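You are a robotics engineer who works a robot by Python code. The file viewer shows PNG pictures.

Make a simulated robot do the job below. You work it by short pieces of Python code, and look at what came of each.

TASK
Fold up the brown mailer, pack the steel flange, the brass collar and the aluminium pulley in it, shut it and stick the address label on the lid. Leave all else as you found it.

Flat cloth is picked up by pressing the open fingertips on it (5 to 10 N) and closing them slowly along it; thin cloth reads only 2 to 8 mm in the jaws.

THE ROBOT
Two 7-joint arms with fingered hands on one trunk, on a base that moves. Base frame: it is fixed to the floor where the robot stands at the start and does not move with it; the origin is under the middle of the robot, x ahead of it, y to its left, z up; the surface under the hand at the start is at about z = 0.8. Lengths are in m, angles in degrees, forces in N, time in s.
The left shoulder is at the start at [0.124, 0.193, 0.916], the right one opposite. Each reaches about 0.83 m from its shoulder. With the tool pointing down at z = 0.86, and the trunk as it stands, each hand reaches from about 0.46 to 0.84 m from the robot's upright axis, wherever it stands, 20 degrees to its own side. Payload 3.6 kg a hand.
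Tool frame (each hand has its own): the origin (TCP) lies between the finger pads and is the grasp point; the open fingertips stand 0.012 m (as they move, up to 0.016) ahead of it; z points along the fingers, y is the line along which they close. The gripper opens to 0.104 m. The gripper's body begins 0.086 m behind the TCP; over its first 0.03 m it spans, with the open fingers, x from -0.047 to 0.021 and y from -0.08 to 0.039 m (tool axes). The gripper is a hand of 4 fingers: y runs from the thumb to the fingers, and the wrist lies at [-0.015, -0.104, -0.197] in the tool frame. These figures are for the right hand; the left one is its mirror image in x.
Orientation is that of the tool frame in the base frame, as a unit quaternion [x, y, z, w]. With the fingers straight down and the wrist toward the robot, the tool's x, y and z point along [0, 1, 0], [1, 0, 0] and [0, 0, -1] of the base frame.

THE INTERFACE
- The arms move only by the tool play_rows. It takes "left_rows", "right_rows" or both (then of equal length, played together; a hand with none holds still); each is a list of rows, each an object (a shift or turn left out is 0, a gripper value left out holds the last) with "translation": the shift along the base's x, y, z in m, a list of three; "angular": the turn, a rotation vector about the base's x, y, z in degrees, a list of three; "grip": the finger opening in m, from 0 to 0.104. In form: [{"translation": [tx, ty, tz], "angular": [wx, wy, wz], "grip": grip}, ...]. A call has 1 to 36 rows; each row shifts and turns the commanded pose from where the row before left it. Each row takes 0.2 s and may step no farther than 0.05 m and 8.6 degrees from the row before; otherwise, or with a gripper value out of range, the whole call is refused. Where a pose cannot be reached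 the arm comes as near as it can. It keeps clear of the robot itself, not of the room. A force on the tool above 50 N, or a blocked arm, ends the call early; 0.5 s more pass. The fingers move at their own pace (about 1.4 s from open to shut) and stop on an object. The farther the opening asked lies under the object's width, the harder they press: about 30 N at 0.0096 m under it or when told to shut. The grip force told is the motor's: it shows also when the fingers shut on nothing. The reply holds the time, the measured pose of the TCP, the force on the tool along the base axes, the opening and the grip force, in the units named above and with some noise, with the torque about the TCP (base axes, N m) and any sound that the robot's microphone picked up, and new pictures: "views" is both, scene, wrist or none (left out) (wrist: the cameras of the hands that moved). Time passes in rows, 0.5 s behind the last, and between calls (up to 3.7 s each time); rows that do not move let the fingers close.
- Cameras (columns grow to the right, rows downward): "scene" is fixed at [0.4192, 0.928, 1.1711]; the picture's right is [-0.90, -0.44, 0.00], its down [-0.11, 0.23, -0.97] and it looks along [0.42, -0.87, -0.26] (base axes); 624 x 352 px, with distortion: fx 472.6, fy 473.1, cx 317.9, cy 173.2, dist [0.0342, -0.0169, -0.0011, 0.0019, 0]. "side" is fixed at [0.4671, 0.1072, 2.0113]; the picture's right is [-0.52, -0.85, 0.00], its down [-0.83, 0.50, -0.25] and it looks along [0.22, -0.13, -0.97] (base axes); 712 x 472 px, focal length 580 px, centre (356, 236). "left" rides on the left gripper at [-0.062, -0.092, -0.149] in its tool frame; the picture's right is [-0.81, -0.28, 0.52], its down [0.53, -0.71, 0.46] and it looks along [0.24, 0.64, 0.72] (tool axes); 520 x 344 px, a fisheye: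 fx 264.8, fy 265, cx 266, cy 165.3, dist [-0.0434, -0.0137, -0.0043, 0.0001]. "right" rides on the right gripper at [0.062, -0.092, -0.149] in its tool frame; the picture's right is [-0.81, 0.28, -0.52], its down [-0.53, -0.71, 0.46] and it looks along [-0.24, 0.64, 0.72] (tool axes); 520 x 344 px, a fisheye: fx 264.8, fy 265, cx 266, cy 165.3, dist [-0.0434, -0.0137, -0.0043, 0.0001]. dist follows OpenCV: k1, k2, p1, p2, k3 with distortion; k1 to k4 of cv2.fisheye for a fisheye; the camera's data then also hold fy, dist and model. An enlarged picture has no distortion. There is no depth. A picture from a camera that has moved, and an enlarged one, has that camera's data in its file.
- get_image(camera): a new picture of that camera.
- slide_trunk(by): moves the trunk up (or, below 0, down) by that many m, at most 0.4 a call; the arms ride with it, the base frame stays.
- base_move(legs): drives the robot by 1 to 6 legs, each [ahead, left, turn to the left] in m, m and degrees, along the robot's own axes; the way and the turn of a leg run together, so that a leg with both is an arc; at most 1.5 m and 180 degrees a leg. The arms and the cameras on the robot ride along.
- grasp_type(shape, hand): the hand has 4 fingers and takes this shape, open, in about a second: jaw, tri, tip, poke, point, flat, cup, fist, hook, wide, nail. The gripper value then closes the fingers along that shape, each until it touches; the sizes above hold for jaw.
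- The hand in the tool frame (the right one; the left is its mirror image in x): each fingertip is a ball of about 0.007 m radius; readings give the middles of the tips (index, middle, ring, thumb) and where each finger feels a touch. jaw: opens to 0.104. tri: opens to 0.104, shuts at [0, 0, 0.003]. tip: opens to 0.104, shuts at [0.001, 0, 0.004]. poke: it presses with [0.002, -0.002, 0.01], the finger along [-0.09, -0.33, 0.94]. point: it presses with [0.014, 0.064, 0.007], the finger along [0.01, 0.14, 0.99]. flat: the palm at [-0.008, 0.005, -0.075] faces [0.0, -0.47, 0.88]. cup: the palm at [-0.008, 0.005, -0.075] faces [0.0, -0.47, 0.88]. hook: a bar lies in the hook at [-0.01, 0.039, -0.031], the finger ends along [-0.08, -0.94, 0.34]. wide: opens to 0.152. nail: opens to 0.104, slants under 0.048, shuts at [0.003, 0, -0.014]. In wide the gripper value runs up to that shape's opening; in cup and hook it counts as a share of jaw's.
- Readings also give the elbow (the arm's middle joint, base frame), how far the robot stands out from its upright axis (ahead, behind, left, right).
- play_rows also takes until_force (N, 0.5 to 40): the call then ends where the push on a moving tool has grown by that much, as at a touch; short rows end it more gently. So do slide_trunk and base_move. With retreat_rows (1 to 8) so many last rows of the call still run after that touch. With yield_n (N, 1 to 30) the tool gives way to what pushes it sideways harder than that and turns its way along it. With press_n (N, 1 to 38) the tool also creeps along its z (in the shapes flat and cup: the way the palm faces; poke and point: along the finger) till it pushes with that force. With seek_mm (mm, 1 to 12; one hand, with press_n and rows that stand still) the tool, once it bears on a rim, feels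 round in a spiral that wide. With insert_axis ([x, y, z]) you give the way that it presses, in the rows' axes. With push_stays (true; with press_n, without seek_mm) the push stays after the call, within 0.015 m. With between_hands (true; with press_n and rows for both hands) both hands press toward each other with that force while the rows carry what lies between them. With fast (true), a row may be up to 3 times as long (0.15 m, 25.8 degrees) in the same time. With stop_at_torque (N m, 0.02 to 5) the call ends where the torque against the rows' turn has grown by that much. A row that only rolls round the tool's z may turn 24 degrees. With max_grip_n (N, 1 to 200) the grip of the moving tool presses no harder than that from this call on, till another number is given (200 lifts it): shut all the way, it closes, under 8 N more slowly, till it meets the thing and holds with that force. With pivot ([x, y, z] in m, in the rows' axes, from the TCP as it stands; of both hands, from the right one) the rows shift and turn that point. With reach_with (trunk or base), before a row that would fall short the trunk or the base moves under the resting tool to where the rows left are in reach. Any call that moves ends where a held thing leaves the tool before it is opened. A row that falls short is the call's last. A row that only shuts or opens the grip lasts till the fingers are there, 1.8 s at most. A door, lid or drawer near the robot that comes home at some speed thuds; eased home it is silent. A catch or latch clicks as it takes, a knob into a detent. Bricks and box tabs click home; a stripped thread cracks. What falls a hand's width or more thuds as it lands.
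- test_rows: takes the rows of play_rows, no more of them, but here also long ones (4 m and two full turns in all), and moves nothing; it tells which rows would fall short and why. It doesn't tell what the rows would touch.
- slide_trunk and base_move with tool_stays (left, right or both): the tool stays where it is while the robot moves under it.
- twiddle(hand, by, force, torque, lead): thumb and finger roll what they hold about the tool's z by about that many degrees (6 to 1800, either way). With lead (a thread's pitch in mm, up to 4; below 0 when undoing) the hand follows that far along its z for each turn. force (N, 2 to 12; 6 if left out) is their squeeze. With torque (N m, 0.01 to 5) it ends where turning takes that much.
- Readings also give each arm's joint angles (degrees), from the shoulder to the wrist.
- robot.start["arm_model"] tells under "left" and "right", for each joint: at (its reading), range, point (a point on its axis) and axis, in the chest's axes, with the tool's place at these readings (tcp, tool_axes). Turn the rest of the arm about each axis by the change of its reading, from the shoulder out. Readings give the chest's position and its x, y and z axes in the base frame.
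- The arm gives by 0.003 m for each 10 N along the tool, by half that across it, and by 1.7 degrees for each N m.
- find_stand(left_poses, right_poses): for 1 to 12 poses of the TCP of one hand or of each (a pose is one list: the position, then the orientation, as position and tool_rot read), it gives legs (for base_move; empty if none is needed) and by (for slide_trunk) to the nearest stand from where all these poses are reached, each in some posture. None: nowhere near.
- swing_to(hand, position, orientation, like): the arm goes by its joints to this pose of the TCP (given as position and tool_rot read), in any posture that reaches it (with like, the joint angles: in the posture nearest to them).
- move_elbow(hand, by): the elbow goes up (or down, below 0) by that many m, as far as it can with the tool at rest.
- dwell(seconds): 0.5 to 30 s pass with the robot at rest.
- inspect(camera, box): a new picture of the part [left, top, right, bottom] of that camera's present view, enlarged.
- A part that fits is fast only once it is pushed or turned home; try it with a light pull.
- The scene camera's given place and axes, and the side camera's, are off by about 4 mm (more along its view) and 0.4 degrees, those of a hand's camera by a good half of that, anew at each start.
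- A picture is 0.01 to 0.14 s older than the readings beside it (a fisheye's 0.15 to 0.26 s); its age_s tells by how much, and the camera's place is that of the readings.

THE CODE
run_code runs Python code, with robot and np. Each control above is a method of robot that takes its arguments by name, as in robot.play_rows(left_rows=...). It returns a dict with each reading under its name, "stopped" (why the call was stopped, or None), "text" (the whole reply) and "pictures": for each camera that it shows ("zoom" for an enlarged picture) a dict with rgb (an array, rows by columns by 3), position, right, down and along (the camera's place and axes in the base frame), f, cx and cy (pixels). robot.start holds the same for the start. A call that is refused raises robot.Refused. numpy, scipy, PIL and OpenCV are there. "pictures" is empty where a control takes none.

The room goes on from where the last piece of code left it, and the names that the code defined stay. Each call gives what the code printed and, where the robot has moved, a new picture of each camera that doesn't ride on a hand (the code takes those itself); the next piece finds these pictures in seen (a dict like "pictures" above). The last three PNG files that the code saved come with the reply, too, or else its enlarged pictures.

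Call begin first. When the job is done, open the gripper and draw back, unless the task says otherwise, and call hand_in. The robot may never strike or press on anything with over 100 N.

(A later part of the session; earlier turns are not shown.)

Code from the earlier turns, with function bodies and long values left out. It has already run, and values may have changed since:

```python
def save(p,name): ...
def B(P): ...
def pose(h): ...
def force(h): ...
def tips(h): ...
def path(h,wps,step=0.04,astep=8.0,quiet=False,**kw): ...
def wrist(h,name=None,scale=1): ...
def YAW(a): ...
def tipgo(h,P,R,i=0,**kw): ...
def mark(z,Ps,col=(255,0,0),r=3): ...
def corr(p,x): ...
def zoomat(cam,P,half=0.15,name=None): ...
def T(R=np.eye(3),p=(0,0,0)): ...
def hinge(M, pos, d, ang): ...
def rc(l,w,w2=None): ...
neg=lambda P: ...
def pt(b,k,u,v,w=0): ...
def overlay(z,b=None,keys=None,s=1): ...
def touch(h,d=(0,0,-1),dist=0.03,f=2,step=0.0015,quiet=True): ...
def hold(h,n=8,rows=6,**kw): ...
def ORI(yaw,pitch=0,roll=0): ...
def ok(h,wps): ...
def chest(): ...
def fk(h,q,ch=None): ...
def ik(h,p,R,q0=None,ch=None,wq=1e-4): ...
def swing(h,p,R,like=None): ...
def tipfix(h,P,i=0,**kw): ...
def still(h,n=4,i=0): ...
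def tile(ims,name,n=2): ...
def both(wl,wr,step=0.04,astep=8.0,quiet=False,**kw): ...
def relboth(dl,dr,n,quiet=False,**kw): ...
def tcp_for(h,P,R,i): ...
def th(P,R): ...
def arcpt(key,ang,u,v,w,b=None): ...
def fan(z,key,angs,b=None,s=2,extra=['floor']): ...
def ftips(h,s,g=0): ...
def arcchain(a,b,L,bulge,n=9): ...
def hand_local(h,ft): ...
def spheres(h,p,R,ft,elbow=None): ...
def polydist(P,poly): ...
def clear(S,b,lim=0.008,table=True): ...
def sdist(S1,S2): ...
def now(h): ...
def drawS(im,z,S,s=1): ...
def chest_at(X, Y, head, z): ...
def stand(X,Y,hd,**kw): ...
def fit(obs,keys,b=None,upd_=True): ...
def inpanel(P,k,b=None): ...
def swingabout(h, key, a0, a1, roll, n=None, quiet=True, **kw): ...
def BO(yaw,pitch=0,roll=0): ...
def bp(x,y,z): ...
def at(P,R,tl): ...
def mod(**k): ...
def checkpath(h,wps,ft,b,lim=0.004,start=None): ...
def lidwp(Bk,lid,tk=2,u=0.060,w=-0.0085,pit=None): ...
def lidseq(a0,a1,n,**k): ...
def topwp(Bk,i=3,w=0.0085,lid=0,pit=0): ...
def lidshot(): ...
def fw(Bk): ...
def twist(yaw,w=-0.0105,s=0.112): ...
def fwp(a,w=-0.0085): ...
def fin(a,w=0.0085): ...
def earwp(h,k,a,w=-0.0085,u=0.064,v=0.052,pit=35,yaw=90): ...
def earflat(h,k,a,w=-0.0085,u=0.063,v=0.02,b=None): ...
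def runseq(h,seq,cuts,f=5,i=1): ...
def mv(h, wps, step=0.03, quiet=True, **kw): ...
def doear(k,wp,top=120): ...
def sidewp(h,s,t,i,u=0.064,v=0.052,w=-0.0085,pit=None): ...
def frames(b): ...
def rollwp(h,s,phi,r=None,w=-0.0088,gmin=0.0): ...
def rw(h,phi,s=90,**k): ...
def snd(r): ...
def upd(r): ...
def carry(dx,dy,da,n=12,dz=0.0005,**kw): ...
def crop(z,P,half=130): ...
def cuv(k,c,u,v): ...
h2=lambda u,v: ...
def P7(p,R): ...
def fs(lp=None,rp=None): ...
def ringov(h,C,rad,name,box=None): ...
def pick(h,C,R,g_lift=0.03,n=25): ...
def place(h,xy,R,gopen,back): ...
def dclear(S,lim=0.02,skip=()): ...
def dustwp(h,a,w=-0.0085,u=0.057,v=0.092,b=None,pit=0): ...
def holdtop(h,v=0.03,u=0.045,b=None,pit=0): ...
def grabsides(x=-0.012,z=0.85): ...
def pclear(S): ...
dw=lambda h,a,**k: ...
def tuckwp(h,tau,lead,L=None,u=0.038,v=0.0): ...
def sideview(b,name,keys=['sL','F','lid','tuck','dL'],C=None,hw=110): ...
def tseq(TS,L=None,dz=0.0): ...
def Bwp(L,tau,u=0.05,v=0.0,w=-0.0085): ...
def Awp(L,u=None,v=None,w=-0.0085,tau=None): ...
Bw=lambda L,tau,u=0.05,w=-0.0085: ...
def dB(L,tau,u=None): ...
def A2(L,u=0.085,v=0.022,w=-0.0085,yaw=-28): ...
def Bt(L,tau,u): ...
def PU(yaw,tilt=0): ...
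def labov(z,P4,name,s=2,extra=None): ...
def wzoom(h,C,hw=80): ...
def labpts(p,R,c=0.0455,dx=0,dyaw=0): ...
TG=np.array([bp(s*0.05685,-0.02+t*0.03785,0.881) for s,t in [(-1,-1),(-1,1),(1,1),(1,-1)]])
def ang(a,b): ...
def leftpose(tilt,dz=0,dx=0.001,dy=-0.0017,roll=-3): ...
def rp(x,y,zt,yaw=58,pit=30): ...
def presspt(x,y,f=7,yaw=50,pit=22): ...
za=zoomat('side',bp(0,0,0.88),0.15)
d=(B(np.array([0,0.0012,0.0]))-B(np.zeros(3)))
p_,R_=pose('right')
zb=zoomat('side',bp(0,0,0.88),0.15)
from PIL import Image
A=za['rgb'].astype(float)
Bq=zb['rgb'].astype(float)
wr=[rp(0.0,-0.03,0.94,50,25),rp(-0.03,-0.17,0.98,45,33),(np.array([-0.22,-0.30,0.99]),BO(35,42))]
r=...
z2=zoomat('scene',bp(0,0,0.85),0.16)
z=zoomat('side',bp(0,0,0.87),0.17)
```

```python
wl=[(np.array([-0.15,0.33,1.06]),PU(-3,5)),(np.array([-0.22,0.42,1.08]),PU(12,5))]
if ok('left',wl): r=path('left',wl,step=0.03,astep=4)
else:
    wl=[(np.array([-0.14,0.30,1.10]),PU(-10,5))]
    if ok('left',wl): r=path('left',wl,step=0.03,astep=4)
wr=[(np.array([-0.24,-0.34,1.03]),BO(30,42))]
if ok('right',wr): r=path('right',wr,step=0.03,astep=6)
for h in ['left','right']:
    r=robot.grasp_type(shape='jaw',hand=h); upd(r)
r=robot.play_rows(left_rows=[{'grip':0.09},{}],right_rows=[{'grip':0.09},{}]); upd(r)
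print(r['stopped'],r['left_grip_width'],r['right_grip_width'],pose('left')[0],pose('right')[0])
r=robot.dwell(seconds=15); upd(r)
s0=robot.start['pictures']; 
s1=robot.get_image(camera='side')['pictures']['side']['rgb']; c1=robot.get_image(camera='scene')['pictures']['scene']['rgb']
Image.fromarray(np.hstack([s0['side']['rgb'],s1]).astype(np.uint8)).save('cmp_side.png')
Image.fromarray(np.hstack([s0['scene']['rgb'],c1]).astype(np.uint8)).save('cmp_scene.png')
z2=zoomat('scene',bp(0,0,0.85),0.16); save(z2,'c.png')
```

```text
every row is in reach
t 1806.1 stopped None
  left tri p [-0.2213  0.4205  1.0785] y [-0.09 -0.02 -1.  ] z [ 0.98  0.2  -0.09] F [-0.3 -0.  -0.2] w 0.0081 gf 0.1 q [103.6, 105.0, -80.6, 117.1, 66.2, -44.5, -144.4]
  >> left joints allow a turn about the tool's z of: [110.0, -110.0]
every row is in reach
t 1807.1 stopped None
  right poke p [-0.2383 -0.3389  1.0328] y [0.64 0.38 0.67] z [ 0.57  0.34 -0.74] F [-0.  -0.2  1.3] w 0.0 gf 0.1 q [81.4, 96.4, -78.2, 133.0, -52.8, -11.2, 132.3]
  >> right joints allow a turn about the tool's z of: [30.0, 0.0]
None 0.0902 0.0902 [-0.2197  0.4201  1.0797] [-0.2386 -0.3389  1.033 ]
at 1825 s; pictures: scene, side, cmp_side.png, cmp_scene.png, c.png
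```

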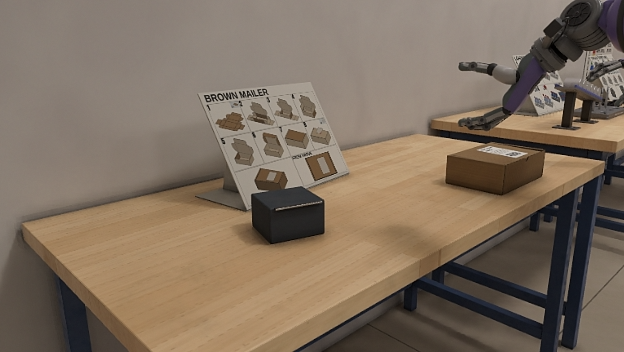

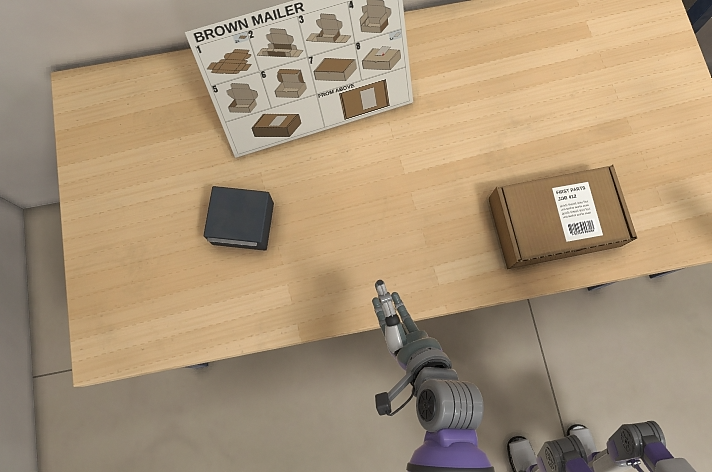

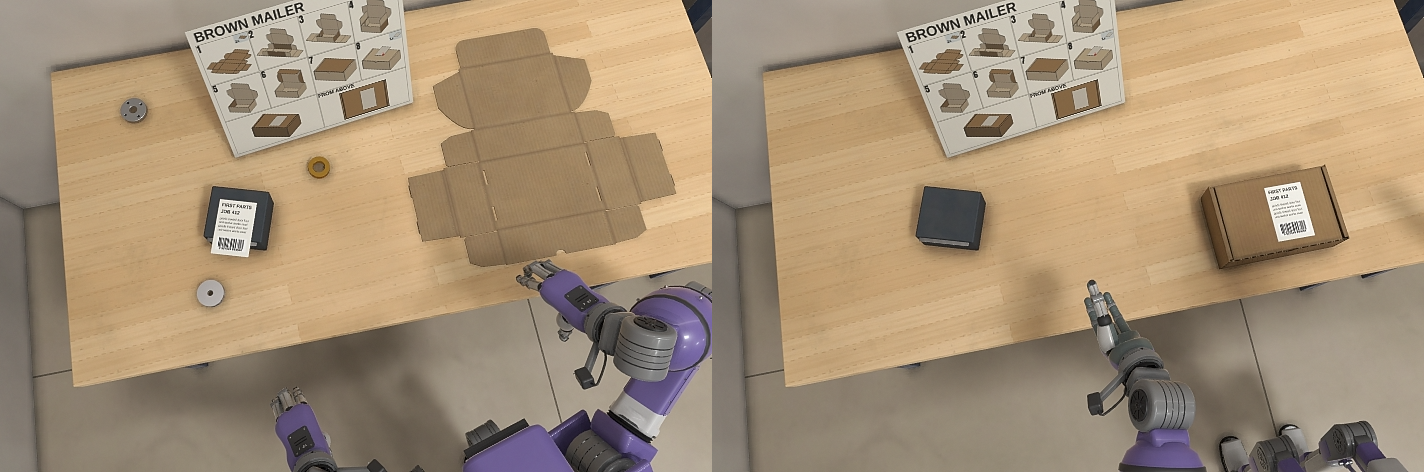

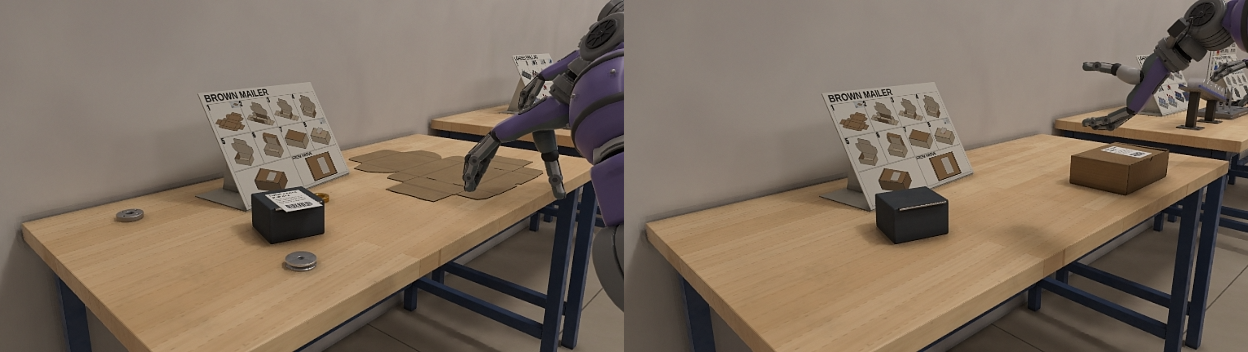

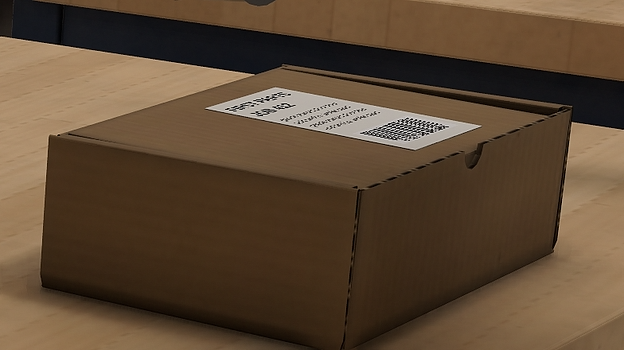

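Request:
hand_in()

```text
Handed in.
```

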